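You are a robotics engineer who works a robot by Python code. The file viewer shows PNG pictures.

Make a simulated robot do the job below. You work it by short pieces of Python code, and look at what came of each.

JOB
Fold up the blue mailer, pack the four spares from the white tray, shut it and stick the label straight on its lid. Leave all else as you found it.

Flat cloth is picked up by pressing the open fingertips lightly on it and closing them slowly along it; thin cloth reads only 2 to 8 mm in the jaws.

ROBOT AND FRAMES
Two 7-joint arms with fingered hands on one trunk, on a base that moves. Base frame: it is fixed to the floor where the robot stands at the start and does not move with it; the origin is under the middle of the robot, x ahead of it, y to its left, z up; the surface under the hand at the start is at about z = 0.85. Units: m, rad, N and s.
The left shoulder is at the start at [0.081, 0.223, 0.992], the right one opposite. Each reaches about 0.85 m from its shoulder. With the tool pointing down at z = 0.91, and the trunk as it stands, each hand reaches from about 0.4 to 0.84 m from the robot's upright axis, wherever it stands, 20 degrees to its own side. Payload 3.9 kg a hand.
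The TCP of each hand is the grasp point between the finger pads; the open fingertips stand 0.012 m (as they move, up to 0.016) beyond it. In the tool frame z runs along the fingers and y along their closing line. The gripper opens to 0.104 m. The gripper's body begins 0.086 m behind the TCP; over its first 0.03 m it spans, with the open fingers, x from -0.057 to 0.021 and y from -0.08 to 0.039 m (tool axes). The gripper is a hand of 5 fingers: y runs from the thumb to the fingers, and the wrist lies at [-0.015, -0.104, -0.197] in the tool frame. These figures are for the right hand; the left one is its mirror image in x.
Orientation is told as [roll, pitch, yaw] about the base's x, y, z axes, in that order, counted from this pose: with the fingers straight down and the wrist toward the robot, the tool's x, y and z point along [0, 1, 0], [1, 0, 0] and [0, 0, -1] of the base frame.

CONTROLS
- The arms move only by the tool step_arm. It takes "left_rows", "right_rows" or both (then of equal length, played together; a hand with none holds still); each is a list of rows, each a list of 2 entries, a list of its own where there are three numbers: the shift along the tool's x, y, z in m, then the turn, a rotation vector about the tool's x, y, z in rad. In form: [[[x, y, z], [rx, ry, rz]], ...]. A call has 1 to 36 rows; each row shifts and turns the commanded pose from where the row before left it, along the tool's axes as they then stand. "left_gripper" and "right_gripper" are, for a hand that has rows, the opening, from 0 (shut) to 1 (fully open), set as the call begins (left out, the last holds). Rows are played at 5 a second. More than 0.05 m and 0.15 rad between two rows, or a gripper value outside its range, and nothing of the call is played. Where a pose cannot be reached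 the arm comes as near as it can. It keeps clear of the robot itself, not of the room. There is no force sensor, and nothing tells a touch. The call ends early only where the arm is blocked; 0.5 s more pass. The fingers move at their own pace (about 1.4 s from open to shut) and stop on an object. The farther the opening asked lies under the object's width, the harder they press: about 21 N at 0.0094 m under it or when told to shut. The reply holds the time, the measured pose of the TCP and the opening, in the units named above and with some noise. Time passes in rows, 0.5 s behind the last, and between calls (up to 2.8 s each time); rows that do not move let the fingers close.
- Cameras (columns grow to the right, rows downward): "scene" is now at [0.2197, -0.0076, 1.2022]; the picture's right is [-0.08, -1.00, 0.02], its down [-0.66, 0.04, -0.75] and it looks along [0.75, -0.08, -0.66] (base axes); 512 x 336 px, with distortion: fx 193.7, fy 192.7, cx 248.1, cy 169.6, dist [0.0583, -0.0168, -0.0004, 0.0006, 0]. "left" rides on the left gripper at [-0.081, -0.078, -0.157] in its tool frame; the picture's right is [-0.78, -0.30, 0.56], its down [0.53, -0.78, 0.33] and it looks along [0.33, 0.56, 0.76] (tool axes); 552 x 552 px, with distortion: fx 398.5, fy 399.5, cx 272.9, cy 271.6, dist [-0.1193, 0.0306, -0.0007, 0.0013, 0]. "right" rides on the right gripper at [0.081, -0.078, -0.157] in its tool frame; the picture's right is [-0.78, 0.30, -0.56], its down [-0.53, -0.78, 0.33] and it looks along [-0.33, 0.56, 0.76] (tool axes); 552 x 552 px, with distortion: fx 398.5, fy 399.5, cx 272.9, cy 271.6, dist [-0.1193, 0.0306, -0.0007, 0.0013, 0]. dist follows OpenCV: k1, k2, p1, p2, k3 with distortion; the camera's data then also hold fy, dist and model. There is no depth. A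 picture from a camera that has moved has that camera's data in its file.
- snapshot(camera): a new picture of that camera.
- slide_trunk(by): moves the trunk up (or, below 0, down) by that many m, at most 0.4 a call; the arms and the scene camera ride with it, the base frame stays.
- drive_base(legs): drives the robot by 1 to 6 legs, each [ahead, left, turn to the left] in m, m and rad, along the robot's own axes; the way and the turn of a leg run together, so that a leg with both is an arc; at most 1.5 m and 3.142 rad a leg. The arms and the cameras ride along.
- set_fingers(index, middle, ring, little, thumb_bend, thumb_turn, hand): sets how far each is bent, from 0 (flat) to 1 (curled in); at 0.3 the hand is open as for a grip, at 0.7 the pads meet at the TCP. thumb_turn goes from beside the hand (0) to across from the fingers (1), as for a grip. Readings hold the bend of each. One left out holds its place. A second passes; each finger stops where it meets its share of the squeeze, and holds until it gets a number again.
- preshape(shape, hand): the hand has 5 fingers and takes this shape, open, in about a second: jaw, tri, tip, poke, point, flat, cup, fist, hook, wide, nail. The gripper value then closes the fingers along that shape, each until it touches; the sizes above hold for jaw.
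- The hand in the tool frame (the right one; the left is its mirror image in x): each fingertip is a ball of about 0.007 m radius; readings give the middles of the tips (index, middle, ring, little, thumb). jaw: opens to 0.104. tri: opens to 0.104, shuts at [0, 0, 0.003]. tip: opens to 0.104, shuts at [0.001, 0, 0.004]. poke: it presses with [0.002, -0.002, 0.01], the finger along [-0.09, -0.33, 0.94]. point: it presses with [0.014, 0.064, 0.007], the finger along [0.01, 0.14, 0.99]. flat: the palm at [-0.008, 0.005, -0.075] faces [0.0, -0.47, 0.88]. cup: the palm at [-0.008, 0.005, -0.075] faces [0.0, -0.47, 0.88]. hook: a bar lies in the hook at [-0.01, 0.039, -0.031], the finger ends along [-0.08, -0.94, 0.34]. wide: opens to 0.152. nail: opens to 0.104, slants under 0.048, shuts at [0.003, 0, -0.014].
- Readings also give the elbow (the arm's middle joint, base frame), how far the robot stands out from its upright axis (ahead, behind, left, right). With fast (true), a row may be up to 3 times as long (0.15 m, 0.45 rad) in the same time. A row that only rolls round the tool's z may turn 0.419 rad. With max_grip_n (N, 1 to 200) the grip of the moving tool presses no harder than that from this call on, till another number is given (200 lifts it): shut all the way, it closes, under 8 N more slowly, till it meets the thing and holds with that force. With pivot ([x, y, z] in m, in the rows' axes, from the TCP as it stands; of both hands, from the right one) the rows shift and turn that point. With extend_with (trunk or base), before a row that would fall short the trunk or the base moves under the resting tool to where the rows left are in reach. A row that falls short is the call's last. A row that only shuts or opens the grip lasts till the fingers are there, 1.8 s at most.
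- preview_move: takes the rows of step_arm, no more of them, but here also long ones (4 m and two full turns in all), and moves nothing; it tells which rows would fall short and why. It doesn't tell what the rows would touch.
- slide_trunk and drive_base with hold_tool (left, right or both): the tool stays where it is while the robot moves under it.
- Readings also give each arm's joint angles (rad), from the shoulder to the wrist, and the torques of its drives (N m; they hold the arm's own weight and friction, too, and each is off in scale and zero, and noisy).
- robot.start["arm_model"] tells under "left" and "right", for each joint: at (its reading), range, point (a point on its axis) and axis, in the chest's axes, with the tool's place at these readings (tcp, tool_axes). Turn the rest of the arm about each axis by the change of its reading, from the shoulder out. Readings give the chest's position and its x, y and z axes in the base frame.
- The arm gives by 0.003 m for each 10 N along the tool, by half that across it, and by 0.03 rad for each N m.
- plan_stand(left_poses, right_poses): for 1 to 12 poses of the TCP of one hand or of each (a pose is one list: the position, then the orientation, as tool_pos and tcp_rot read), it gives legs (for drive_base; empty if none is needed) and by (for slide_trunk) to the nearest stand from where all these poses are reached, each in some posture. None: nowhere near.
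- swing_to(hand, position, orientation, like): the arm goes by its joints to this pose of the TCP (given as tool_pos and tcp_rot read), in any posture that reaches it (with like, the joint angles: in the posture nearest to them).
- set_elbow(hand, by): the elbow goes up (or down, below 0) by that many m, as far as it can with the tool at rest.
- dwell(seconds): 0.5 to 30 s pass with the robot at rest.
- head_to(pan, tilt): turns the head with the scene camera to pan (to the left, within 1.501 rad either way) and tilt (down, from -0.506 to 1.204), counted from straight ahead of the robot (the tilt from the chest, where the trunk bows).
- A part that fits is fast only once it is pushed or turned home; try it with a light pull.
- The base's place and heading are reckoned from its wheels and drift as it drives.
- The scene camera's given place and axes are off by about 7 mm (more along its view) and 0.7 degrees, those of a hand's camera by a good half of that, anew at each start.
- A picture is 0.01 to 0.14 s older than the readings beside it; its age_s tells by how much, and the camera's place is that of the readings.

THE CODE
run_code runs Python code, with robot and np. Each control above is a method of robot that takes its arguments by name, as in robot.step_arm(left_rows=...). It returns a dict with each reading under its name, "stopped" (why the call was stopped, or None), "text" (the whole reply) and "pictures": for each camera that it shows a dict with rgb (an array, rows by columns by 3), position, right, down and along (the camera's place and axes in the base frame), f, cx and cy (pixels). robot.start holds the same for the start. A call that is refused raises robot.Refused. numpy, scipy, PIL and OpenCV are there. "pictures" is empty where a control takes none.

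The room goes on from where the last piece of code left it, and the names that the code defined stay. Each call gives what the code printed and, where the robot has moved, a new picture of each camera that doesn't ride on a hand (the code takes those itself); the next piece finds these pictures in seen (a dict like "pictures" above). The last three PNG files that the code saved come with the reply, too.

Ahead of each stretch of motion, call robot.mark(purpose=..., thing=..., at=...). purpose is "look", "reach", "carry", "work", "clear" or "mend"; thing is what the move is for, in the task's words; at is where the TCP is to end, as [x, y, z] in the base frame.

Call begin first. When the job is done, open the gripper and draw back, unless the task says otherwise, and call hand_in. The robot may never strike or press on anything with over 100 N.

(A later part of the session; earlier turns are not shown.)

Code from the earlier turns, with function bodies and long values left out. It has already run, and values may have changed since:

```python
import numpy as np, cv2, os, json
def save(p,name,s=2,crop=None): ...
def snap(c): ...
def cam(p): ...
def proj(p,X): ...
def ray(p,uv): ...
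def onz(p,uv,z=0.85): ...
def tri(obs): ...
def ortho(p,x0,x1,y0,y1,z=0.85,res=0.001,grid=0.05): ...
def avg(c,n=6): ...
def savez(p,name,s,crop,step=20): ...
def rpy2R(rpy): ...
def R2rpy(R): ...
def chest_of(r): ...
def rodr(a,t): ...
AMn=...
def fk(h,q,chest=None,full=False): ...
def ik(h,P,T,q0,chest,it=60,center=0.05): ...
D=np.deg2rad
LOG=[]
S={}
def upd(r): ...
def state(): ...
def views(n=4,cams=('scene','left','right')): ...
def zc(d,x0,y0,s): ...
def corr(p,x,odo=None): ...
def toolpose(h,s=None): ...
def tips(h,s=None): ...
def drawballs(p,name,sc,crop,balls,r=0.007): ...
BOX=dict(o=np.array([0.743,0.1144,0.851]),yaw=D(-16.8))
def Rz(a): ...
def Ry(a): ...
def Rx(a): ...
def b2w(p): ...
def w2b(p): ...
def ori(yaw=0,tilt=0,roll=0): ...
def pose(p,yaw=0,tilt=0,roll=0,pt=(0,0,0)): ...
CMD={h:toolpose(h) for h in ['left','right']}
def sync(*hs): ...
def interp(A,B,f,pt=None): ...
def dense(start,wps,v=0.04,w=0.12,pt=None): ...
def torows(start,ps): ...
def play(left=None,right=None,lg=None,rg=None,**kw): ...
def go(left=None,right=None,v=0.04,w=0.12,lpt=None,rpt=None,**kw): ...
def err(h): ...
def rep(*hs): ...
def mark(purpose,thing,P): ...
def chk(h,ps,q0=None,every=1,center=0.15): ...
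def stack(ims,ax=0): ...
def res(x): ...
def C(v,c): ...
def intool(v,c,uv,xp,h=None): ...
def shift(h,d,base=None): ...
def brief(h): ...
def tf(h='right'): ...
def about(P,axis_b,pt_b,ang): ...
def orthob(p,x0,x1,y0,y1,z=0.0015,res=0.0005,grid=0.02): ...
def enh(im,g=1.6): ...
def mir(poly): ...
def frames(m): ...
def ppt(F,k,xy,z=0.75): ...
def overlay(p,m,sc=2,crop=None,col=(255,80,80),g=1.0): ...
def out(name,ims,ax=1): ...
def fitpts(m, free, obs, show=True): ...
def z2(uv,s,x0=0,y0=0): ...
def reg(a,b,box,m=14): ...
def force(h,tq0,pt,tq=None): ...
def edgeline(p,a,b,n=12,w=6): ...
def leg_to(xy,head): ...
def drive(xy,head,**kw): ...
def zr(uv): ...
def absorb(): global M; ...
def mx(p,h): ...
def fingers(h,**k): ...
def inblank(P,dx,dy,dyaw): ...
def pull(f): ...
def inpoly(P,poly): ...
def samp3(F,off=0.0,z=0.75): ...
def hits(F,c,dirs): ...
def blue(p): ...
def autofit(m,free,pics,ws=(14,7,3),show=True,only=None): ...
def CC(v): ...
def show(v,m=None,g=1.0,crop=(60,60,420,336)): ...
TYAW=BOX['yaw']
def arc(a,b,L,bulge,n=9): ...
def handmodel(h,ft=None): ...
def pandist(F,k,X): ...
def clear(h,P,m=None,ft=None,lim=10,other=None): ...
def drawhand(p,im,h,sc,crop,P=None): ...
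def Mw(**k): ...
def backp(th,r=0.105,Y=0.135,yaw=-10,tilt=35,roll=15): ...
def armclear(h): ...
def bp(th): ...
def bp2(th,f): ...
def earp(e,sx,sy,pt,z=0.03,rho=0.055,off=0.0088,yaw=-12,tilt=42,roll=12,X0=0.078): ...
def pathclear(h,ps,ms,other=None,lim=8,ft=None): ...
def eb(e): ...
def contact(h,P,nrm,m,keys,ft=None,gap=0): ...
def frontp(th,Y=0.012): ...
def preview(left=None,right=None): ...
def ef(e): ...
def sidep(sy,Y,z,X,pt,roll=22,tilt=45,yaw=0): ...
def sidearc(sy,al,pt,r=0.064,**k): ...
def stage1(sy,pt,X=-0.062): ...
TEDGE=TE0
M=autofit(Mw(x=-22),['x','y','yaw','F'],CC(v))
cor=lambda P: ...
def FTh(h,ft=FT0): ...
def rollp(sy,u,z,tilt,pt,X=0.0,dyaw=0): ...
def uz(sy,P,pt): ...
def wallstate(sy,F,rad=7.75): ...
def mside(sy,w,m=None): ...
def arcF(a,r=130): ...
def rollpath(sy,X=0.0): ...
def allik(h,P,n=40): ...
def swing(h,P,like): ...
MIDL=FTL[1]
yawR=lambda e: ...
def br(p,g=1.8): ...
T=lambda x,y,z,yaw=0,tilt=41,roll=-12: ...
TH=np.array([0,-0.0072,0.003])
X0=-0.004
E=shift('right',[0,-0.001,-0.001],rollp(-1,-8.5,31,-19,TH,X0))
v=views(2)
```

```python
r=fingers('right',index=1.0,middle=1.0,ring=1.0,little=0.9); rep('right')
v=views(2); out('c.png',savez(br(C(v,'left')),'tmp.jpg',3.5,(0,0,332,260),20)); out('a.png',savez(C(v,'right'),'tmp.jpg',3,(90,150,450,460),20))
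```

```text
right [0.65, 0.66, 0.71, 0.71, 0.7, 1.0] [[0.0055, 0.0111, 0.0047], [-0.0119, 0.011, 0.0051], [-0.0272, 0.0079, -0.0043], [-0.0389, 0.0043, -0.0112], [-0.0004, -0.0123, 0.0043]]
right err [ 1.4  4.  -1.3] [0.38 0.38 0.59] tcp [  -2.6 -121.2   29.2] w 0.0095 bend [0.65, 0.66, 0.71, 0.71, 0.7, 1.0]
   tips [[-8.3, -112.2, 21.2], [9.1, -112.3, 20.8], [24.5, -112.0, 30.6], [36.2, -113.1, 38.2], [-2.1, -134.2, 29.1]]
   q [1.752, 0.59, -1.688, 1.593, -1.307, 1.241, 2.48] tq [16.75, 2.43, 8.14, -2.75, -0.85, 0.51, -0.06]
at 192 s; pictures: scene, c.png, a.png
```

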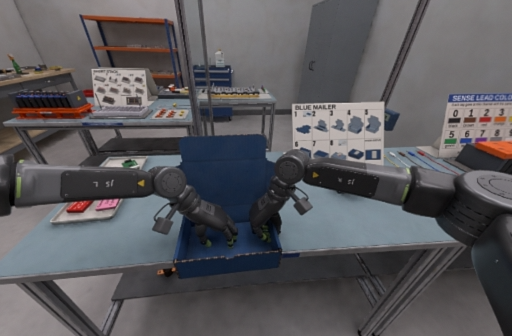

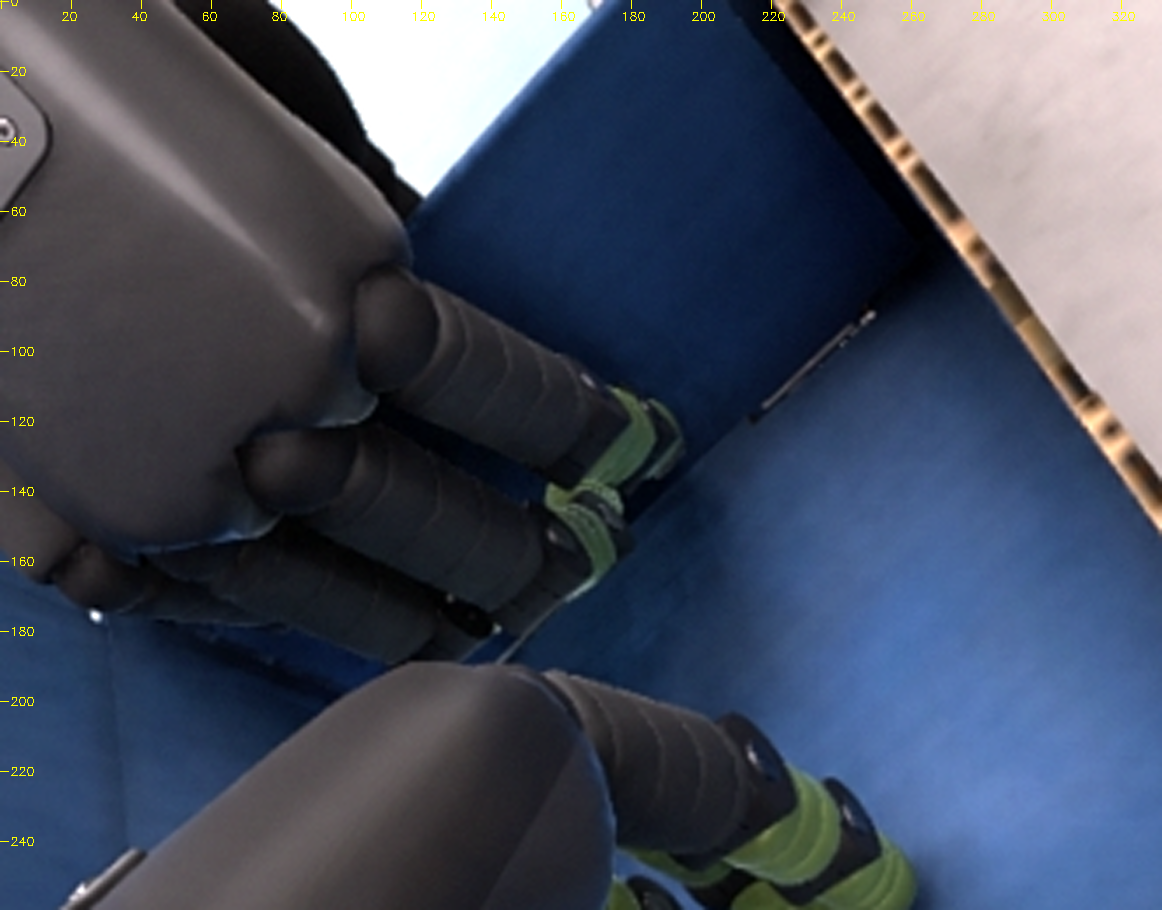

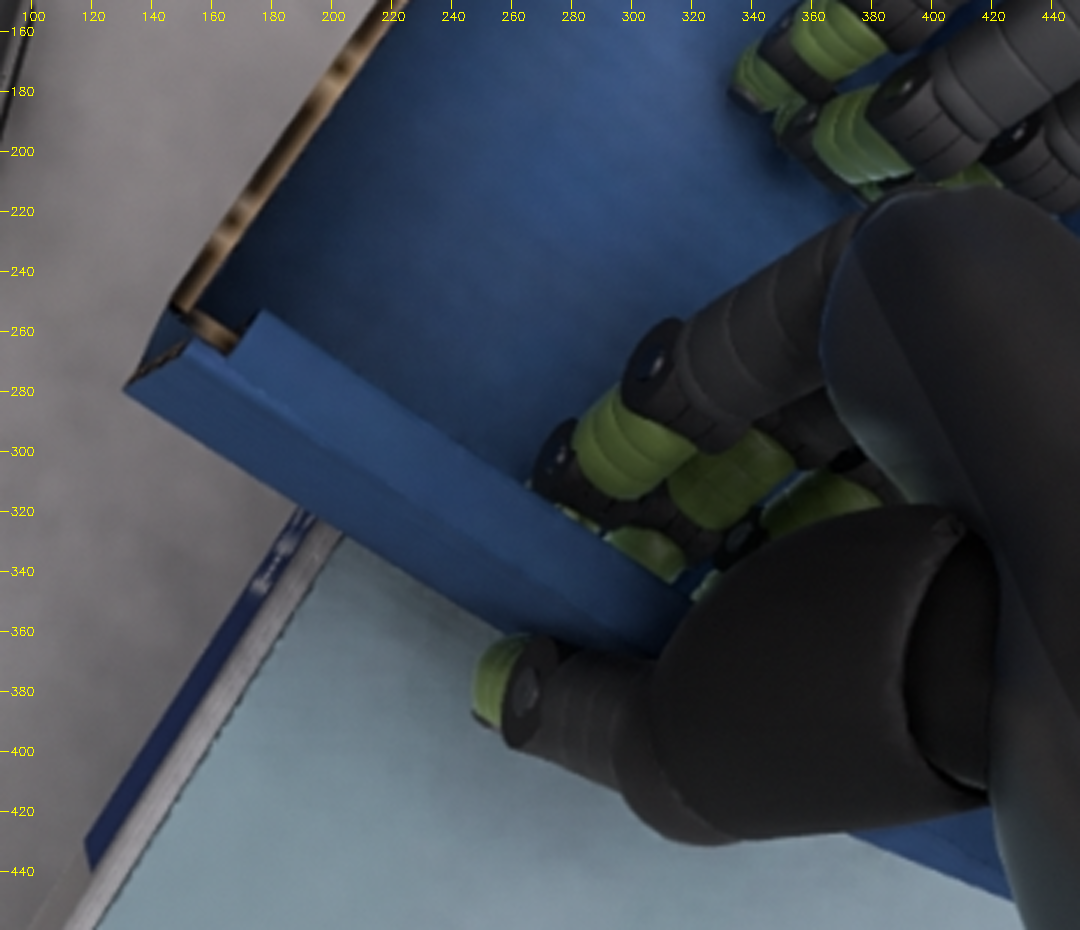

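```python
M.update(oR=90,sR=90,iR=90)
print(robot.start['stands out'])
out('a.png',[savez(br(C(v,'left'),1.5),'tmp.jpg',1.6,(0,0,552,552),40),savez(br(C(v,'right'),1.5),'tmp.jpg',1.6,(0,0,552,552),40)])
out('b.png',savez(br(C(v,'scene'),1.4),'tmp.jpg',3,(0,150,512,336),20))
bx=S['robot x, y, heading']; print(w2b([bx[0],bx[1],0.85]))
for i,v_ in enumerate(LOG): print(i,v_['S']['time'],end='; ')
```

```text
[0.672, 0.439, 0.554, 0.427]
[-0.4869483   0.00933457 -0.0008    ]
0 0.0; 1 1.8; 2 4.3; 3 9.1; 4 10.0; 5 14.3; 6 17.2; 7 19.9; 8 21.4; 9 24.4; 10 32.8; 11 38.7; 12 40.8; 13 48.3; 14 52.8; 15 55.8; 16 60.5; 17 61.6; 18 64.6; 19 67.8; 20 70.7; 21 72.1; 22 74.3; 23 76.2; 24 77.4; 25 80.9; 26 82.9; 27 87.2; 28 92.0; 29 93.7; 30 95.8; 31 100.9; 32 103.6; 33 105.5; 34 108.6; 35 108.6; 36 110.1; 37 113.1; 38 114.6; 39 116.4; 40 120.4; 41 122.8; 42 125.7; 43 129.2; 44 131.5; 45 133.3; 46 133.3; 47 134.8; 48 137.4; 49 138.8; 50 140.3; 51 141.7; 52 146.0; 53 151.1; 54 151.1; 55 154.5; 56 158.8; 57 161.3; 58 163.8; 59 167.5; 60 169.8; 61 171.4; 62 176.9; 63 179.9; 64 184.0; 65 186.4; 66 189.6; 67 190.7; 68 192.1;
at 192 s; pictures: a.png, b.png
```

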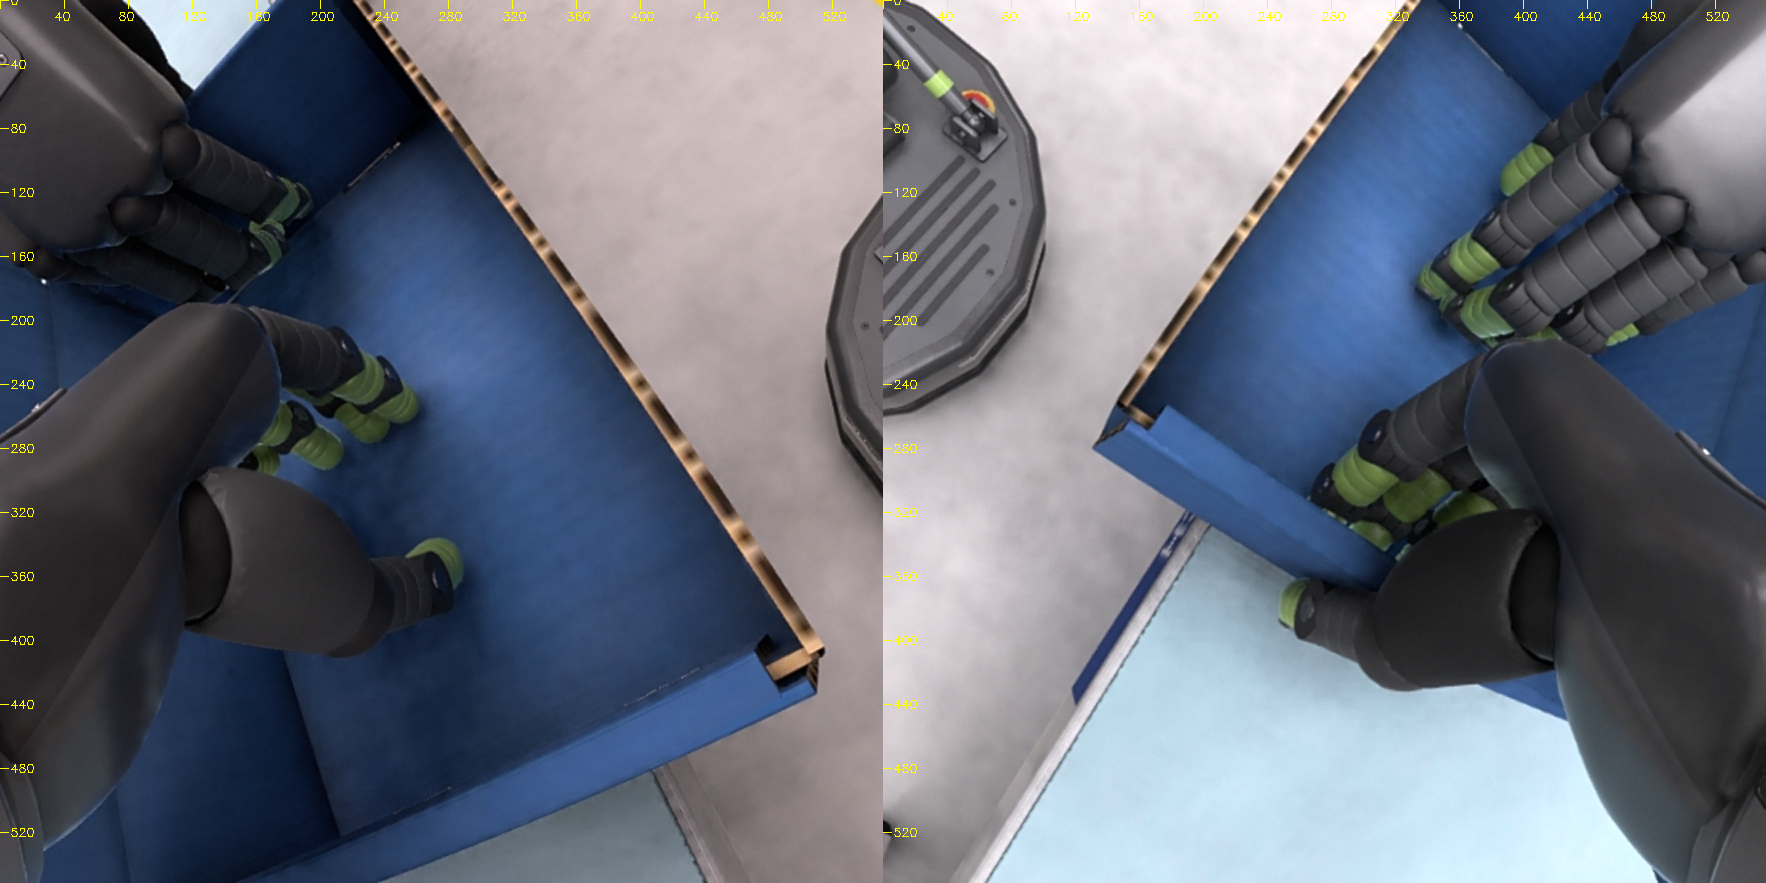

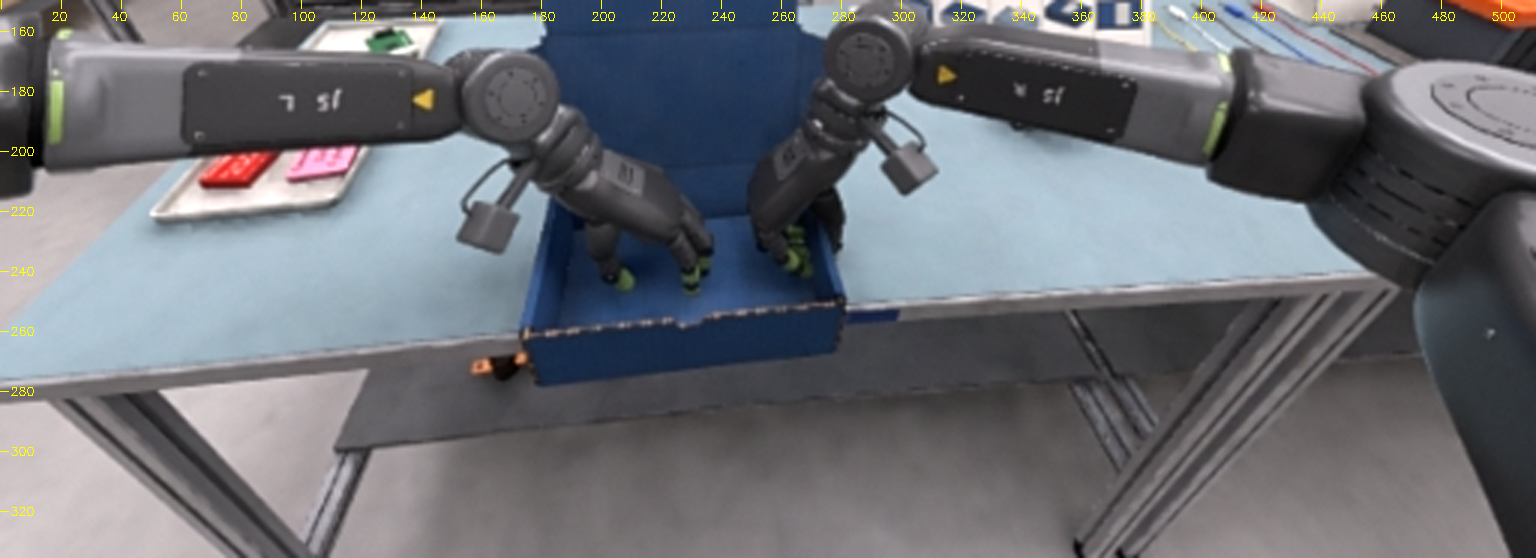

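```python
pR=C(v,'right')
for z in (0.05,0.15,0.25):
    print(z,[np.round(w2b(onz(pR,np.array(u,float),z))[:2],3).tolist() for u in ((101,140),(90,190),(60,232),(88,70))])
ps=C(v,'scene')
print('legs',[np.round(w2b(onz(ps,np.array(u,float),0.0))[:2],3).tolist() for u in ((360,333),(375,335))], 'shelf',[np.round(w2b(onz(ps,np.array((112,299.),float),z))[:2],3).tolist() for z in (0.15,0.25)])
p0=C(LOG[63],'scene')
out('a.png',orthob(p0,0.05,0.62,0.28,0.72,z=0.008,res=0.0005,grid=0.05))
def pl(P): return [float(a) for a in np.r_[P[0],R2rpy(P[1])]]
r=robot.plan_stand(left_poses=[pl(pose([0.48,0.44,0.015],0,0,0)),pl(pose([0.23,0.42,0.015],0,0,0))]); print(r['text'][:400])
r=robot.plan_stand(left_poses=[pl(pose([0.48,0.44,0.015],0,20,0))]); print(r['text'][:400])
```

```text
0.05 [[-0.286, 0.191], [-0.235, 0.073], [-0.233, -0.05], [-0.415, 0.321]]
0.15 [[-0.266, 0.158], [-0.22, 0.051], [-0.219, -0.06], [-0.383, 0.275]]
0.25 [[-0.247, 0.124], [-0.206, 0.029], [-0.204, -0.069], [-0.35, 0.228]]
legs [[-0.008, -0.685], [-0.025, -0.76]] shelf [[0.263, 0.634], [0.211, 0.58]]
legs: [[0.225, 0.15, 0.0], [0.0, 0.0, -0.262]]
by: -0.1
legs: [[0.225, 0.075, 0.0]]
by: -0.1
at 192 s; pictures: scene, a.png
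```

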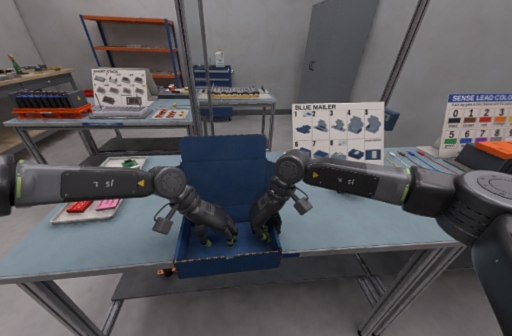

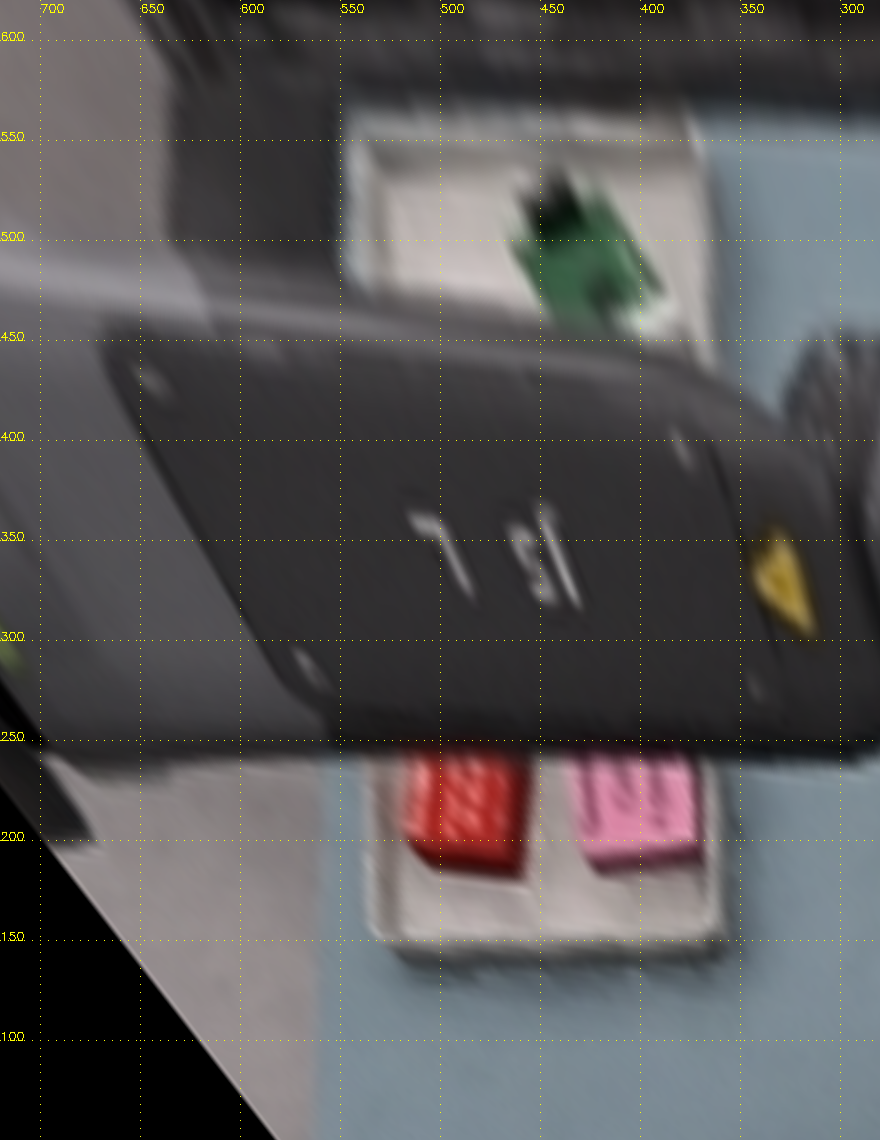

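```python
TB=dict(o=np.array([TEDGE[0],TEDGE[1],BOX['o'][2]]),yaw=TYAW)
def w2t(p): return (np.array(p)-TB['o'])@Rz(TB['yaw'])
def t2w(p): return np.array(p,float)@Rz(TB['yaw']).T+TB['o']
print('start',w2t([0,0,0.85]),'robot',w2t([bx[0],bx[1],0.85]),'box',w2t(BOX['o']))
p0=C(LOG[39],'scene'); tz=BOX['o'][2]
print('board',[np.round(w2t(onz(p0,np.array(u,float),tz))[:2],3).tolist() for u in ((292,171),(383,168),(283,153))])
def orthot(p,*a,**k):
    sv=dict(BOX); BOX.update(TB); 
    try: return orthob(p,*a,**k)
    finally: BOX.update(sv)
out('a.png',[orthot(C(LOG[i],'scene'),0.12,0.64,0.3,0.62,z=0.01,res=0.0006,grid=0.05) for i in (0,43,34)])
out('b.png',[savez(C(LOG[i],'scene'),'tmp.jpg',6,c,20) for i,c in ((0,(0,110,130,230)),(34,(40,130,170,250)))])
A_=AMn['left']; ch=chest_of(S)
P,T_,pts,_=fk('left',[1.5,0.5,-1.5,0.03,0,0,0],ch,True); print('shoulder',w2t(pts[1]),'max',np.linalg.norm(pts[5]-pts[1]))
```

```text
start [-0.38000891 -0.41191822 -0.0008    ] robot [-0.45596756 -0.00844618 -0.0008    ] box [0.03097056 0.0014053  0.        ]
board [[0.393, -0.292], [0.389, -0.719], [0.568, -0.294]]
shoulder [-0.41579057  0.21099098  0.2524579 ] max 0.6304432334964871
at 192 s; pictures: a.png, b.png
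```

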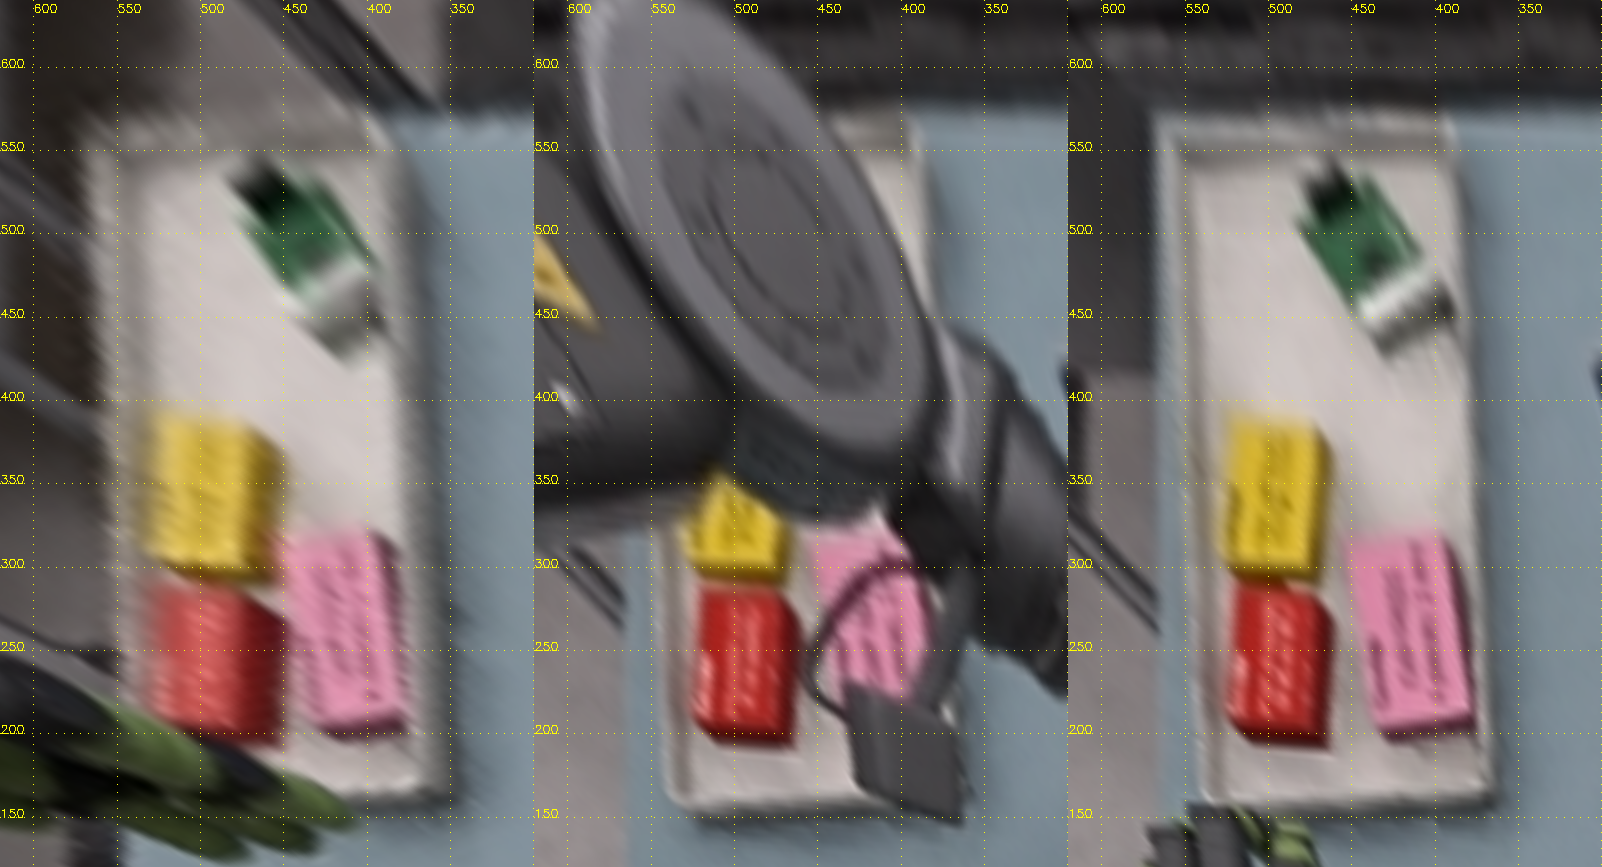

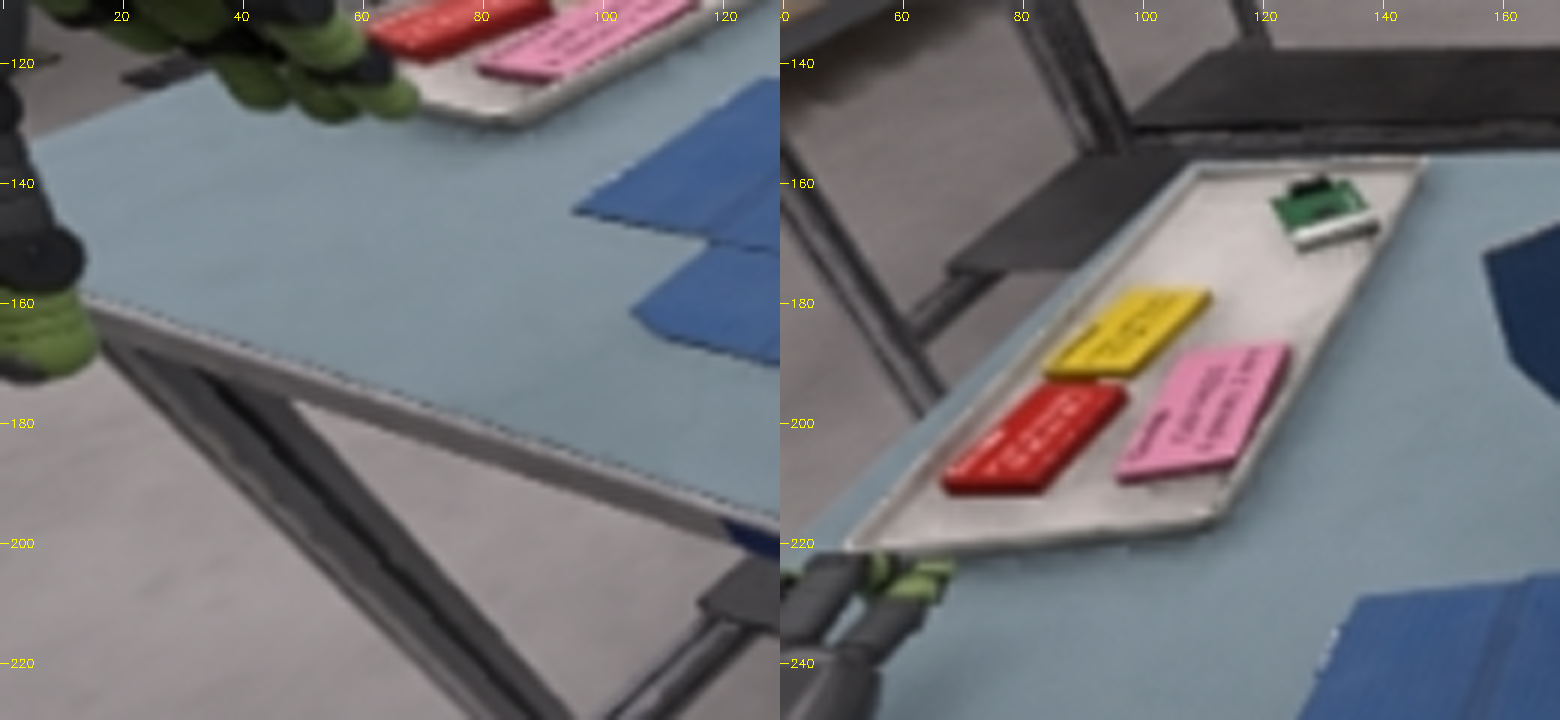

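```python
bt=w2t([bx[0],bx[1],0.85]); tgt=t2w([bt[0]+0.20,bt[1]+0.135,0]); d=tgt[:2]-np.array(bx[:2])
robot.mark(purpose='carry',thing='mailer',at=[round(float(a),3) for a in CMD['right'][0]+np.r_[d,0]])
r=go(left=[shift('left',[0,0,0.018])],v=0.01)
a,b=drive(tgt[:2],bx[2]); print(a,b); print(r['stopped'],S['stands out'])
Z=Rz(b[2]-a[2]); o=BOX['o']; BOX['o']=Z@(o-[a[0],a[1],0])+[b[0],b[1],0]; BOX['yaw']+=b[2]-a[2]
rep()
v=views(3); m=autofit(M,['x','y','yaw'],CC(v)); m=autofit(m,['x','y','yaw','F','B','lid'],CC(v),ws=(5,3)); show(v,m,crop=(60,60,420,336))
```

```text
leg [0.2   0.135 0.   ]
[ 0.1054  0.3967 -0.445 ] [ 0.3479  0.4352 -0.441 ]
None [0.555, 0.405, 0.438, 0.463]
left err [-1.5 -1.9  1.5] [-0.21  0.01 -0.38] tcp [-3.2 46.8 31. ] w 0.0455 bend [0.35, 0.34, 0.35, 0.36, 0.71, 1.0]
   tips [[-12.3, -4.6, 19.8], [3.9, -5.0, 18.7], [21.4, -6.9, 22.3], [37.6, -8.2, 40.4], [-1.8, 54.3, 30.1]]
   q [2.047, 0.485, -2.147, 1.627, -0.845, 0.785, 2.321] tq [12.4, 0.41, 7.86, -2.38, 0.38, -0.3, 0.06]
right err [-1.  -0.3  1. ] [ 1.18 -0.11  0.24] tcp [  -5.  -125.5   31.5] w 0.0083 bend [0.67, 0.7, 0.74, 0.75, 0.7, 1.0]
   tips [[-12.3, -117.2, 24.1], [5.7, -121.7, 24.4], [19.4, -121.9, 39.0], [33.2, -125.6, 46.8], [-4.5, -139.2, 31.8]]
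   q [1.751, 0.606, -1.681, 1.604, -1.306, 1.23, 2.477] tq [13.84, -0.36, 6.56, -2.37, -0.48, -0.23, -0.13]
{'x': 20.8, 'y': -14.4, 'yaw': -10.4} n [126, 80, 319] med 0.56
{'x': 21.0, 'y': -15.0, 'yaw': -10.7, 'F': 88.2, 'B': 90.6, 'lid': -2.2} n [138, 111, 324] med 0.33
at 196 s; pictures: scene, a.png, b.png
```

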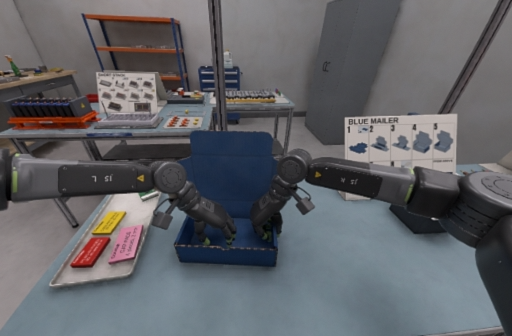

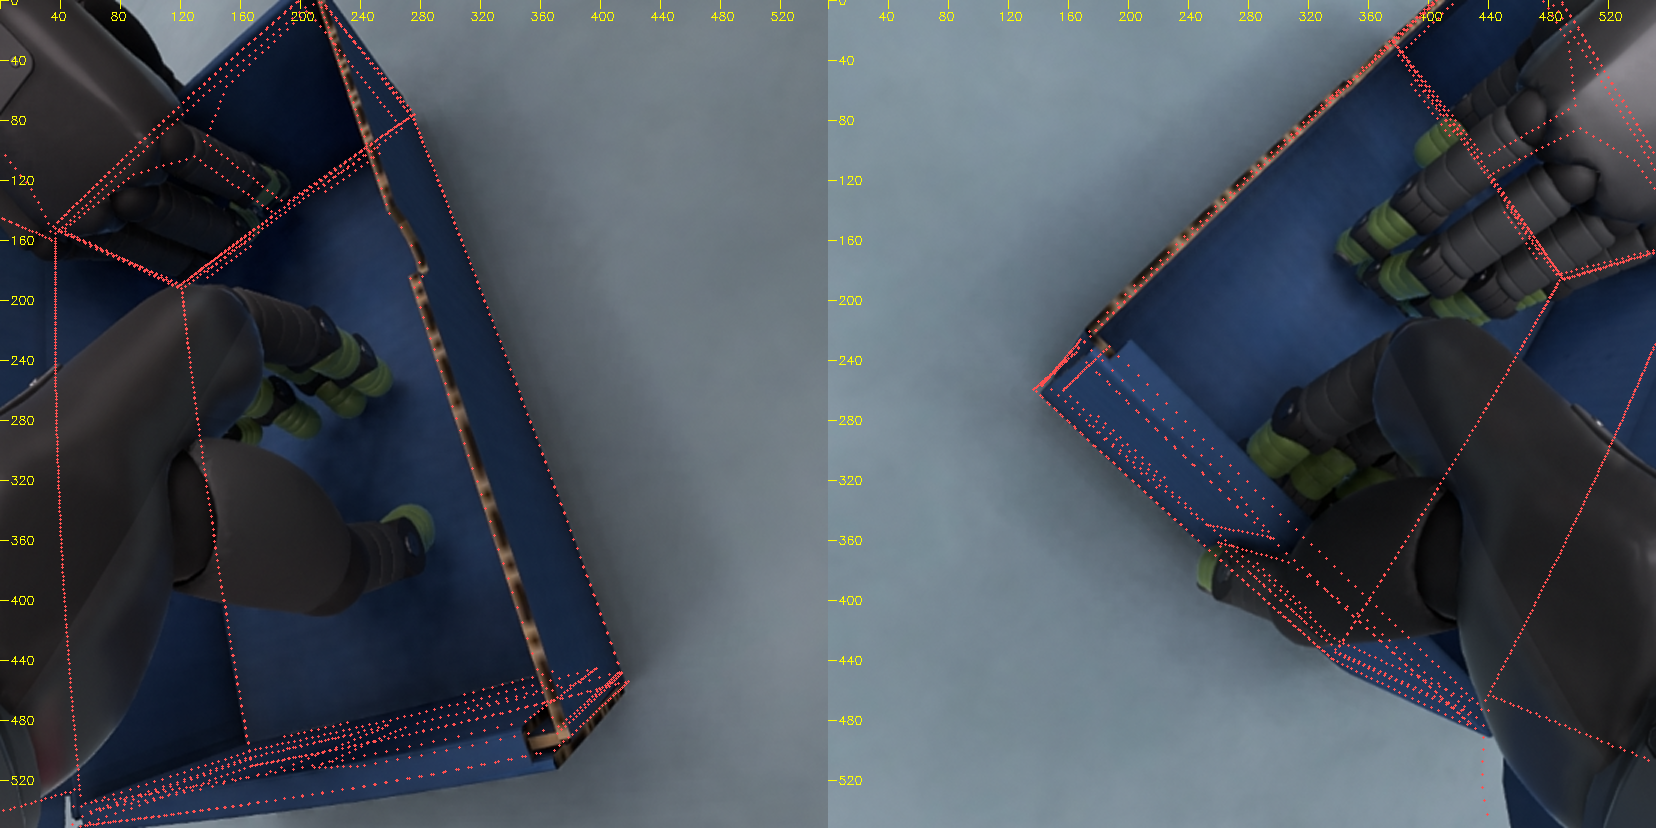

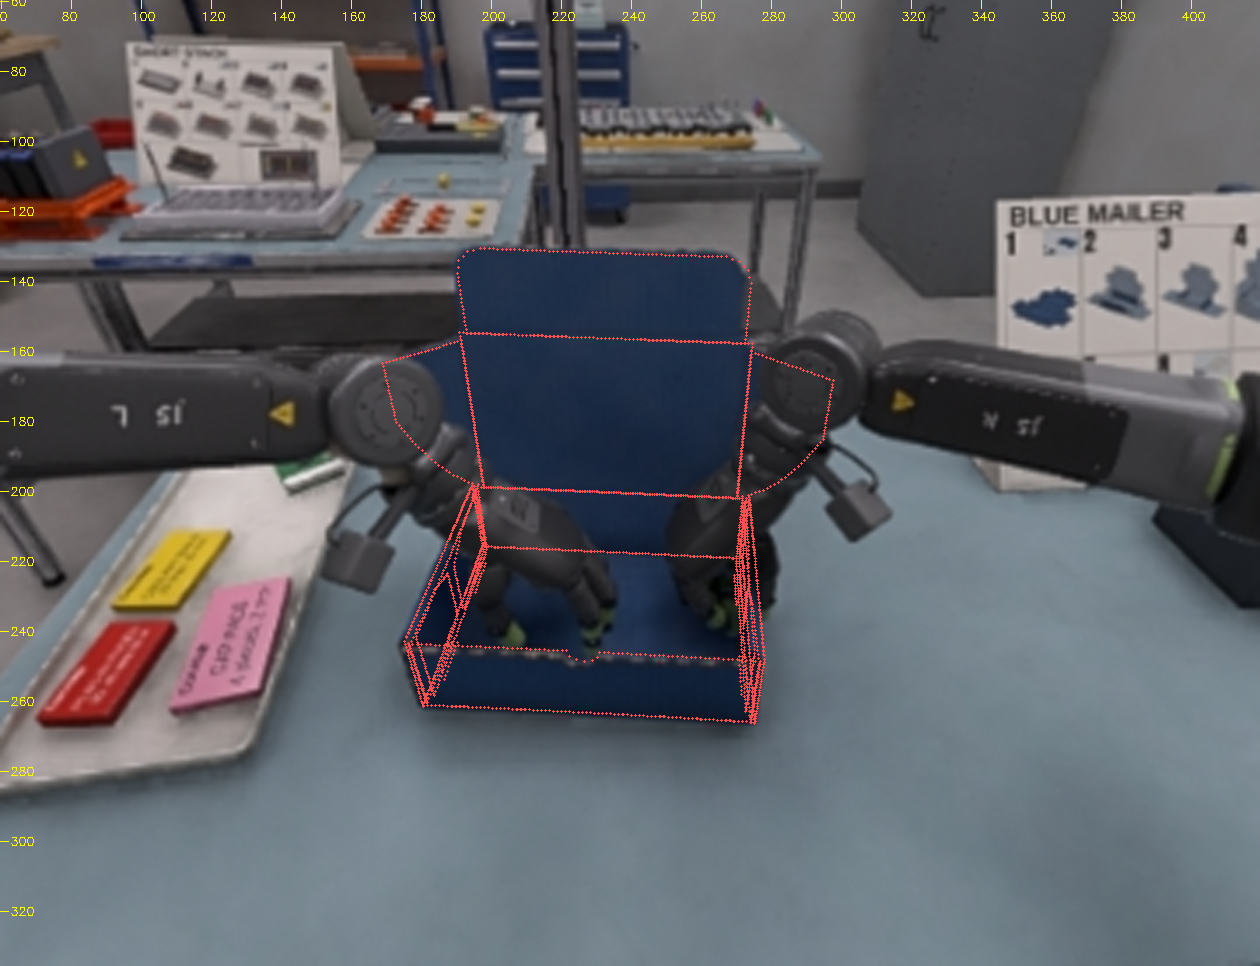

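```python
def rotz(P,c,deg):
    Z=Rz(D(deg)); c=np.array(c); return c+Z@(P[0]-c),Z@P[1]
c=b2w([-0.005,-0.128,0.03]); Rw=[rotz(shift('right',[0,0,-0.002]),c,a) for a in (3,6,9)]
LH=pose([0.003,-0.008,0.0],-90,-8,0,pt=MIDL)
Lw=[CMD['left'],shift('left',[0,0,0.018],LH),shift('left',[0,0,0.018],LH),shift('left',[0,0,0.018],LH),shift('left',[0,0,0.009],LH),LH]
mark('carry','mailer',Rw[-1])
r=play(left=Lw,right=Rw)
mark('clear','mailer right side wall',CMD['right'])
r=fingers('right',index=0.45,middle=0.45,ring=0.45,little=0.45); rep()
v=views(3); m=autofit(Mw(x=3,y=-12,yaw=-2),['x','y','yaw'],CC(v)); m=autofit(m,['x','y','yaw','F','B','lid'],CC(v),ws=(5,3)); show(v,m)
```

```text
right [0.45, 0.52, 0.53, 0.58, 0.73, 1.0] [[0.0077, 0.0389, 0.0052], [-0.0118, 0.0306, 0.0051], [-0.0247, 0.0304, -0.0003], [-0.0356, 0.024, -0.0103], [-0.0001, -0.007, 0.003]]
left err [-2.6 -2.8  8. ] [-1.47 -0.34 -0.44] tcp [-10.5  41.2  19.5] w 0.0455 bend [0.35, 0.39, 0.35, 0.36, 0.71, 1.0]
   tips [[-17.5, -10.7, 9.4], [-2.6, -4.9, 10.3], [16.1, -11.6, 12.1], [32.3, -11.9, 30.3], [-9.3, 48.7, 18.4]]
   q [2.039, 0.483, -2.166, 1.662, -0.866, 0.71, 2.368] tq [7.4, -2.55, 1.97, -1.44, -0.69, 0.14, -0.01]
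right err [-1.3 -3.9  2.8] [1.36 0.05 0.31] tcp [  -5.8 -129.    31.3] w 0.0308 bend [0.45, 0.52, 0.53, 0.58, 0.73, 1.0]
   tips [[-19.1, -95.2, 14.5], [1.5, -99.8, 17.2], [13.9, -96.3, 22.4], [25.2, -97.6, 33.9], [-4.4, -136.5, 30.6]]
   q [1.737, 0.593, -1.662, 1.578, -1.274, 1.281, 2.306] tq [15.55, -1.35, 9.16, -1.0, 0.49, -0.67, -0.3]
{'x': 22.0, 'y': -8.5, 'yaw': -12.3} n [151, 60, 332] med 0.3
{'x': 22.1, 'y': -8.5, 'yaw': -12.2, 'F': 86.7, 'B': 87.5, 'lid': 2.6} n [150, 59, 335] med 0.21
at 199 s; pictures: scene, a.png, b.png
```

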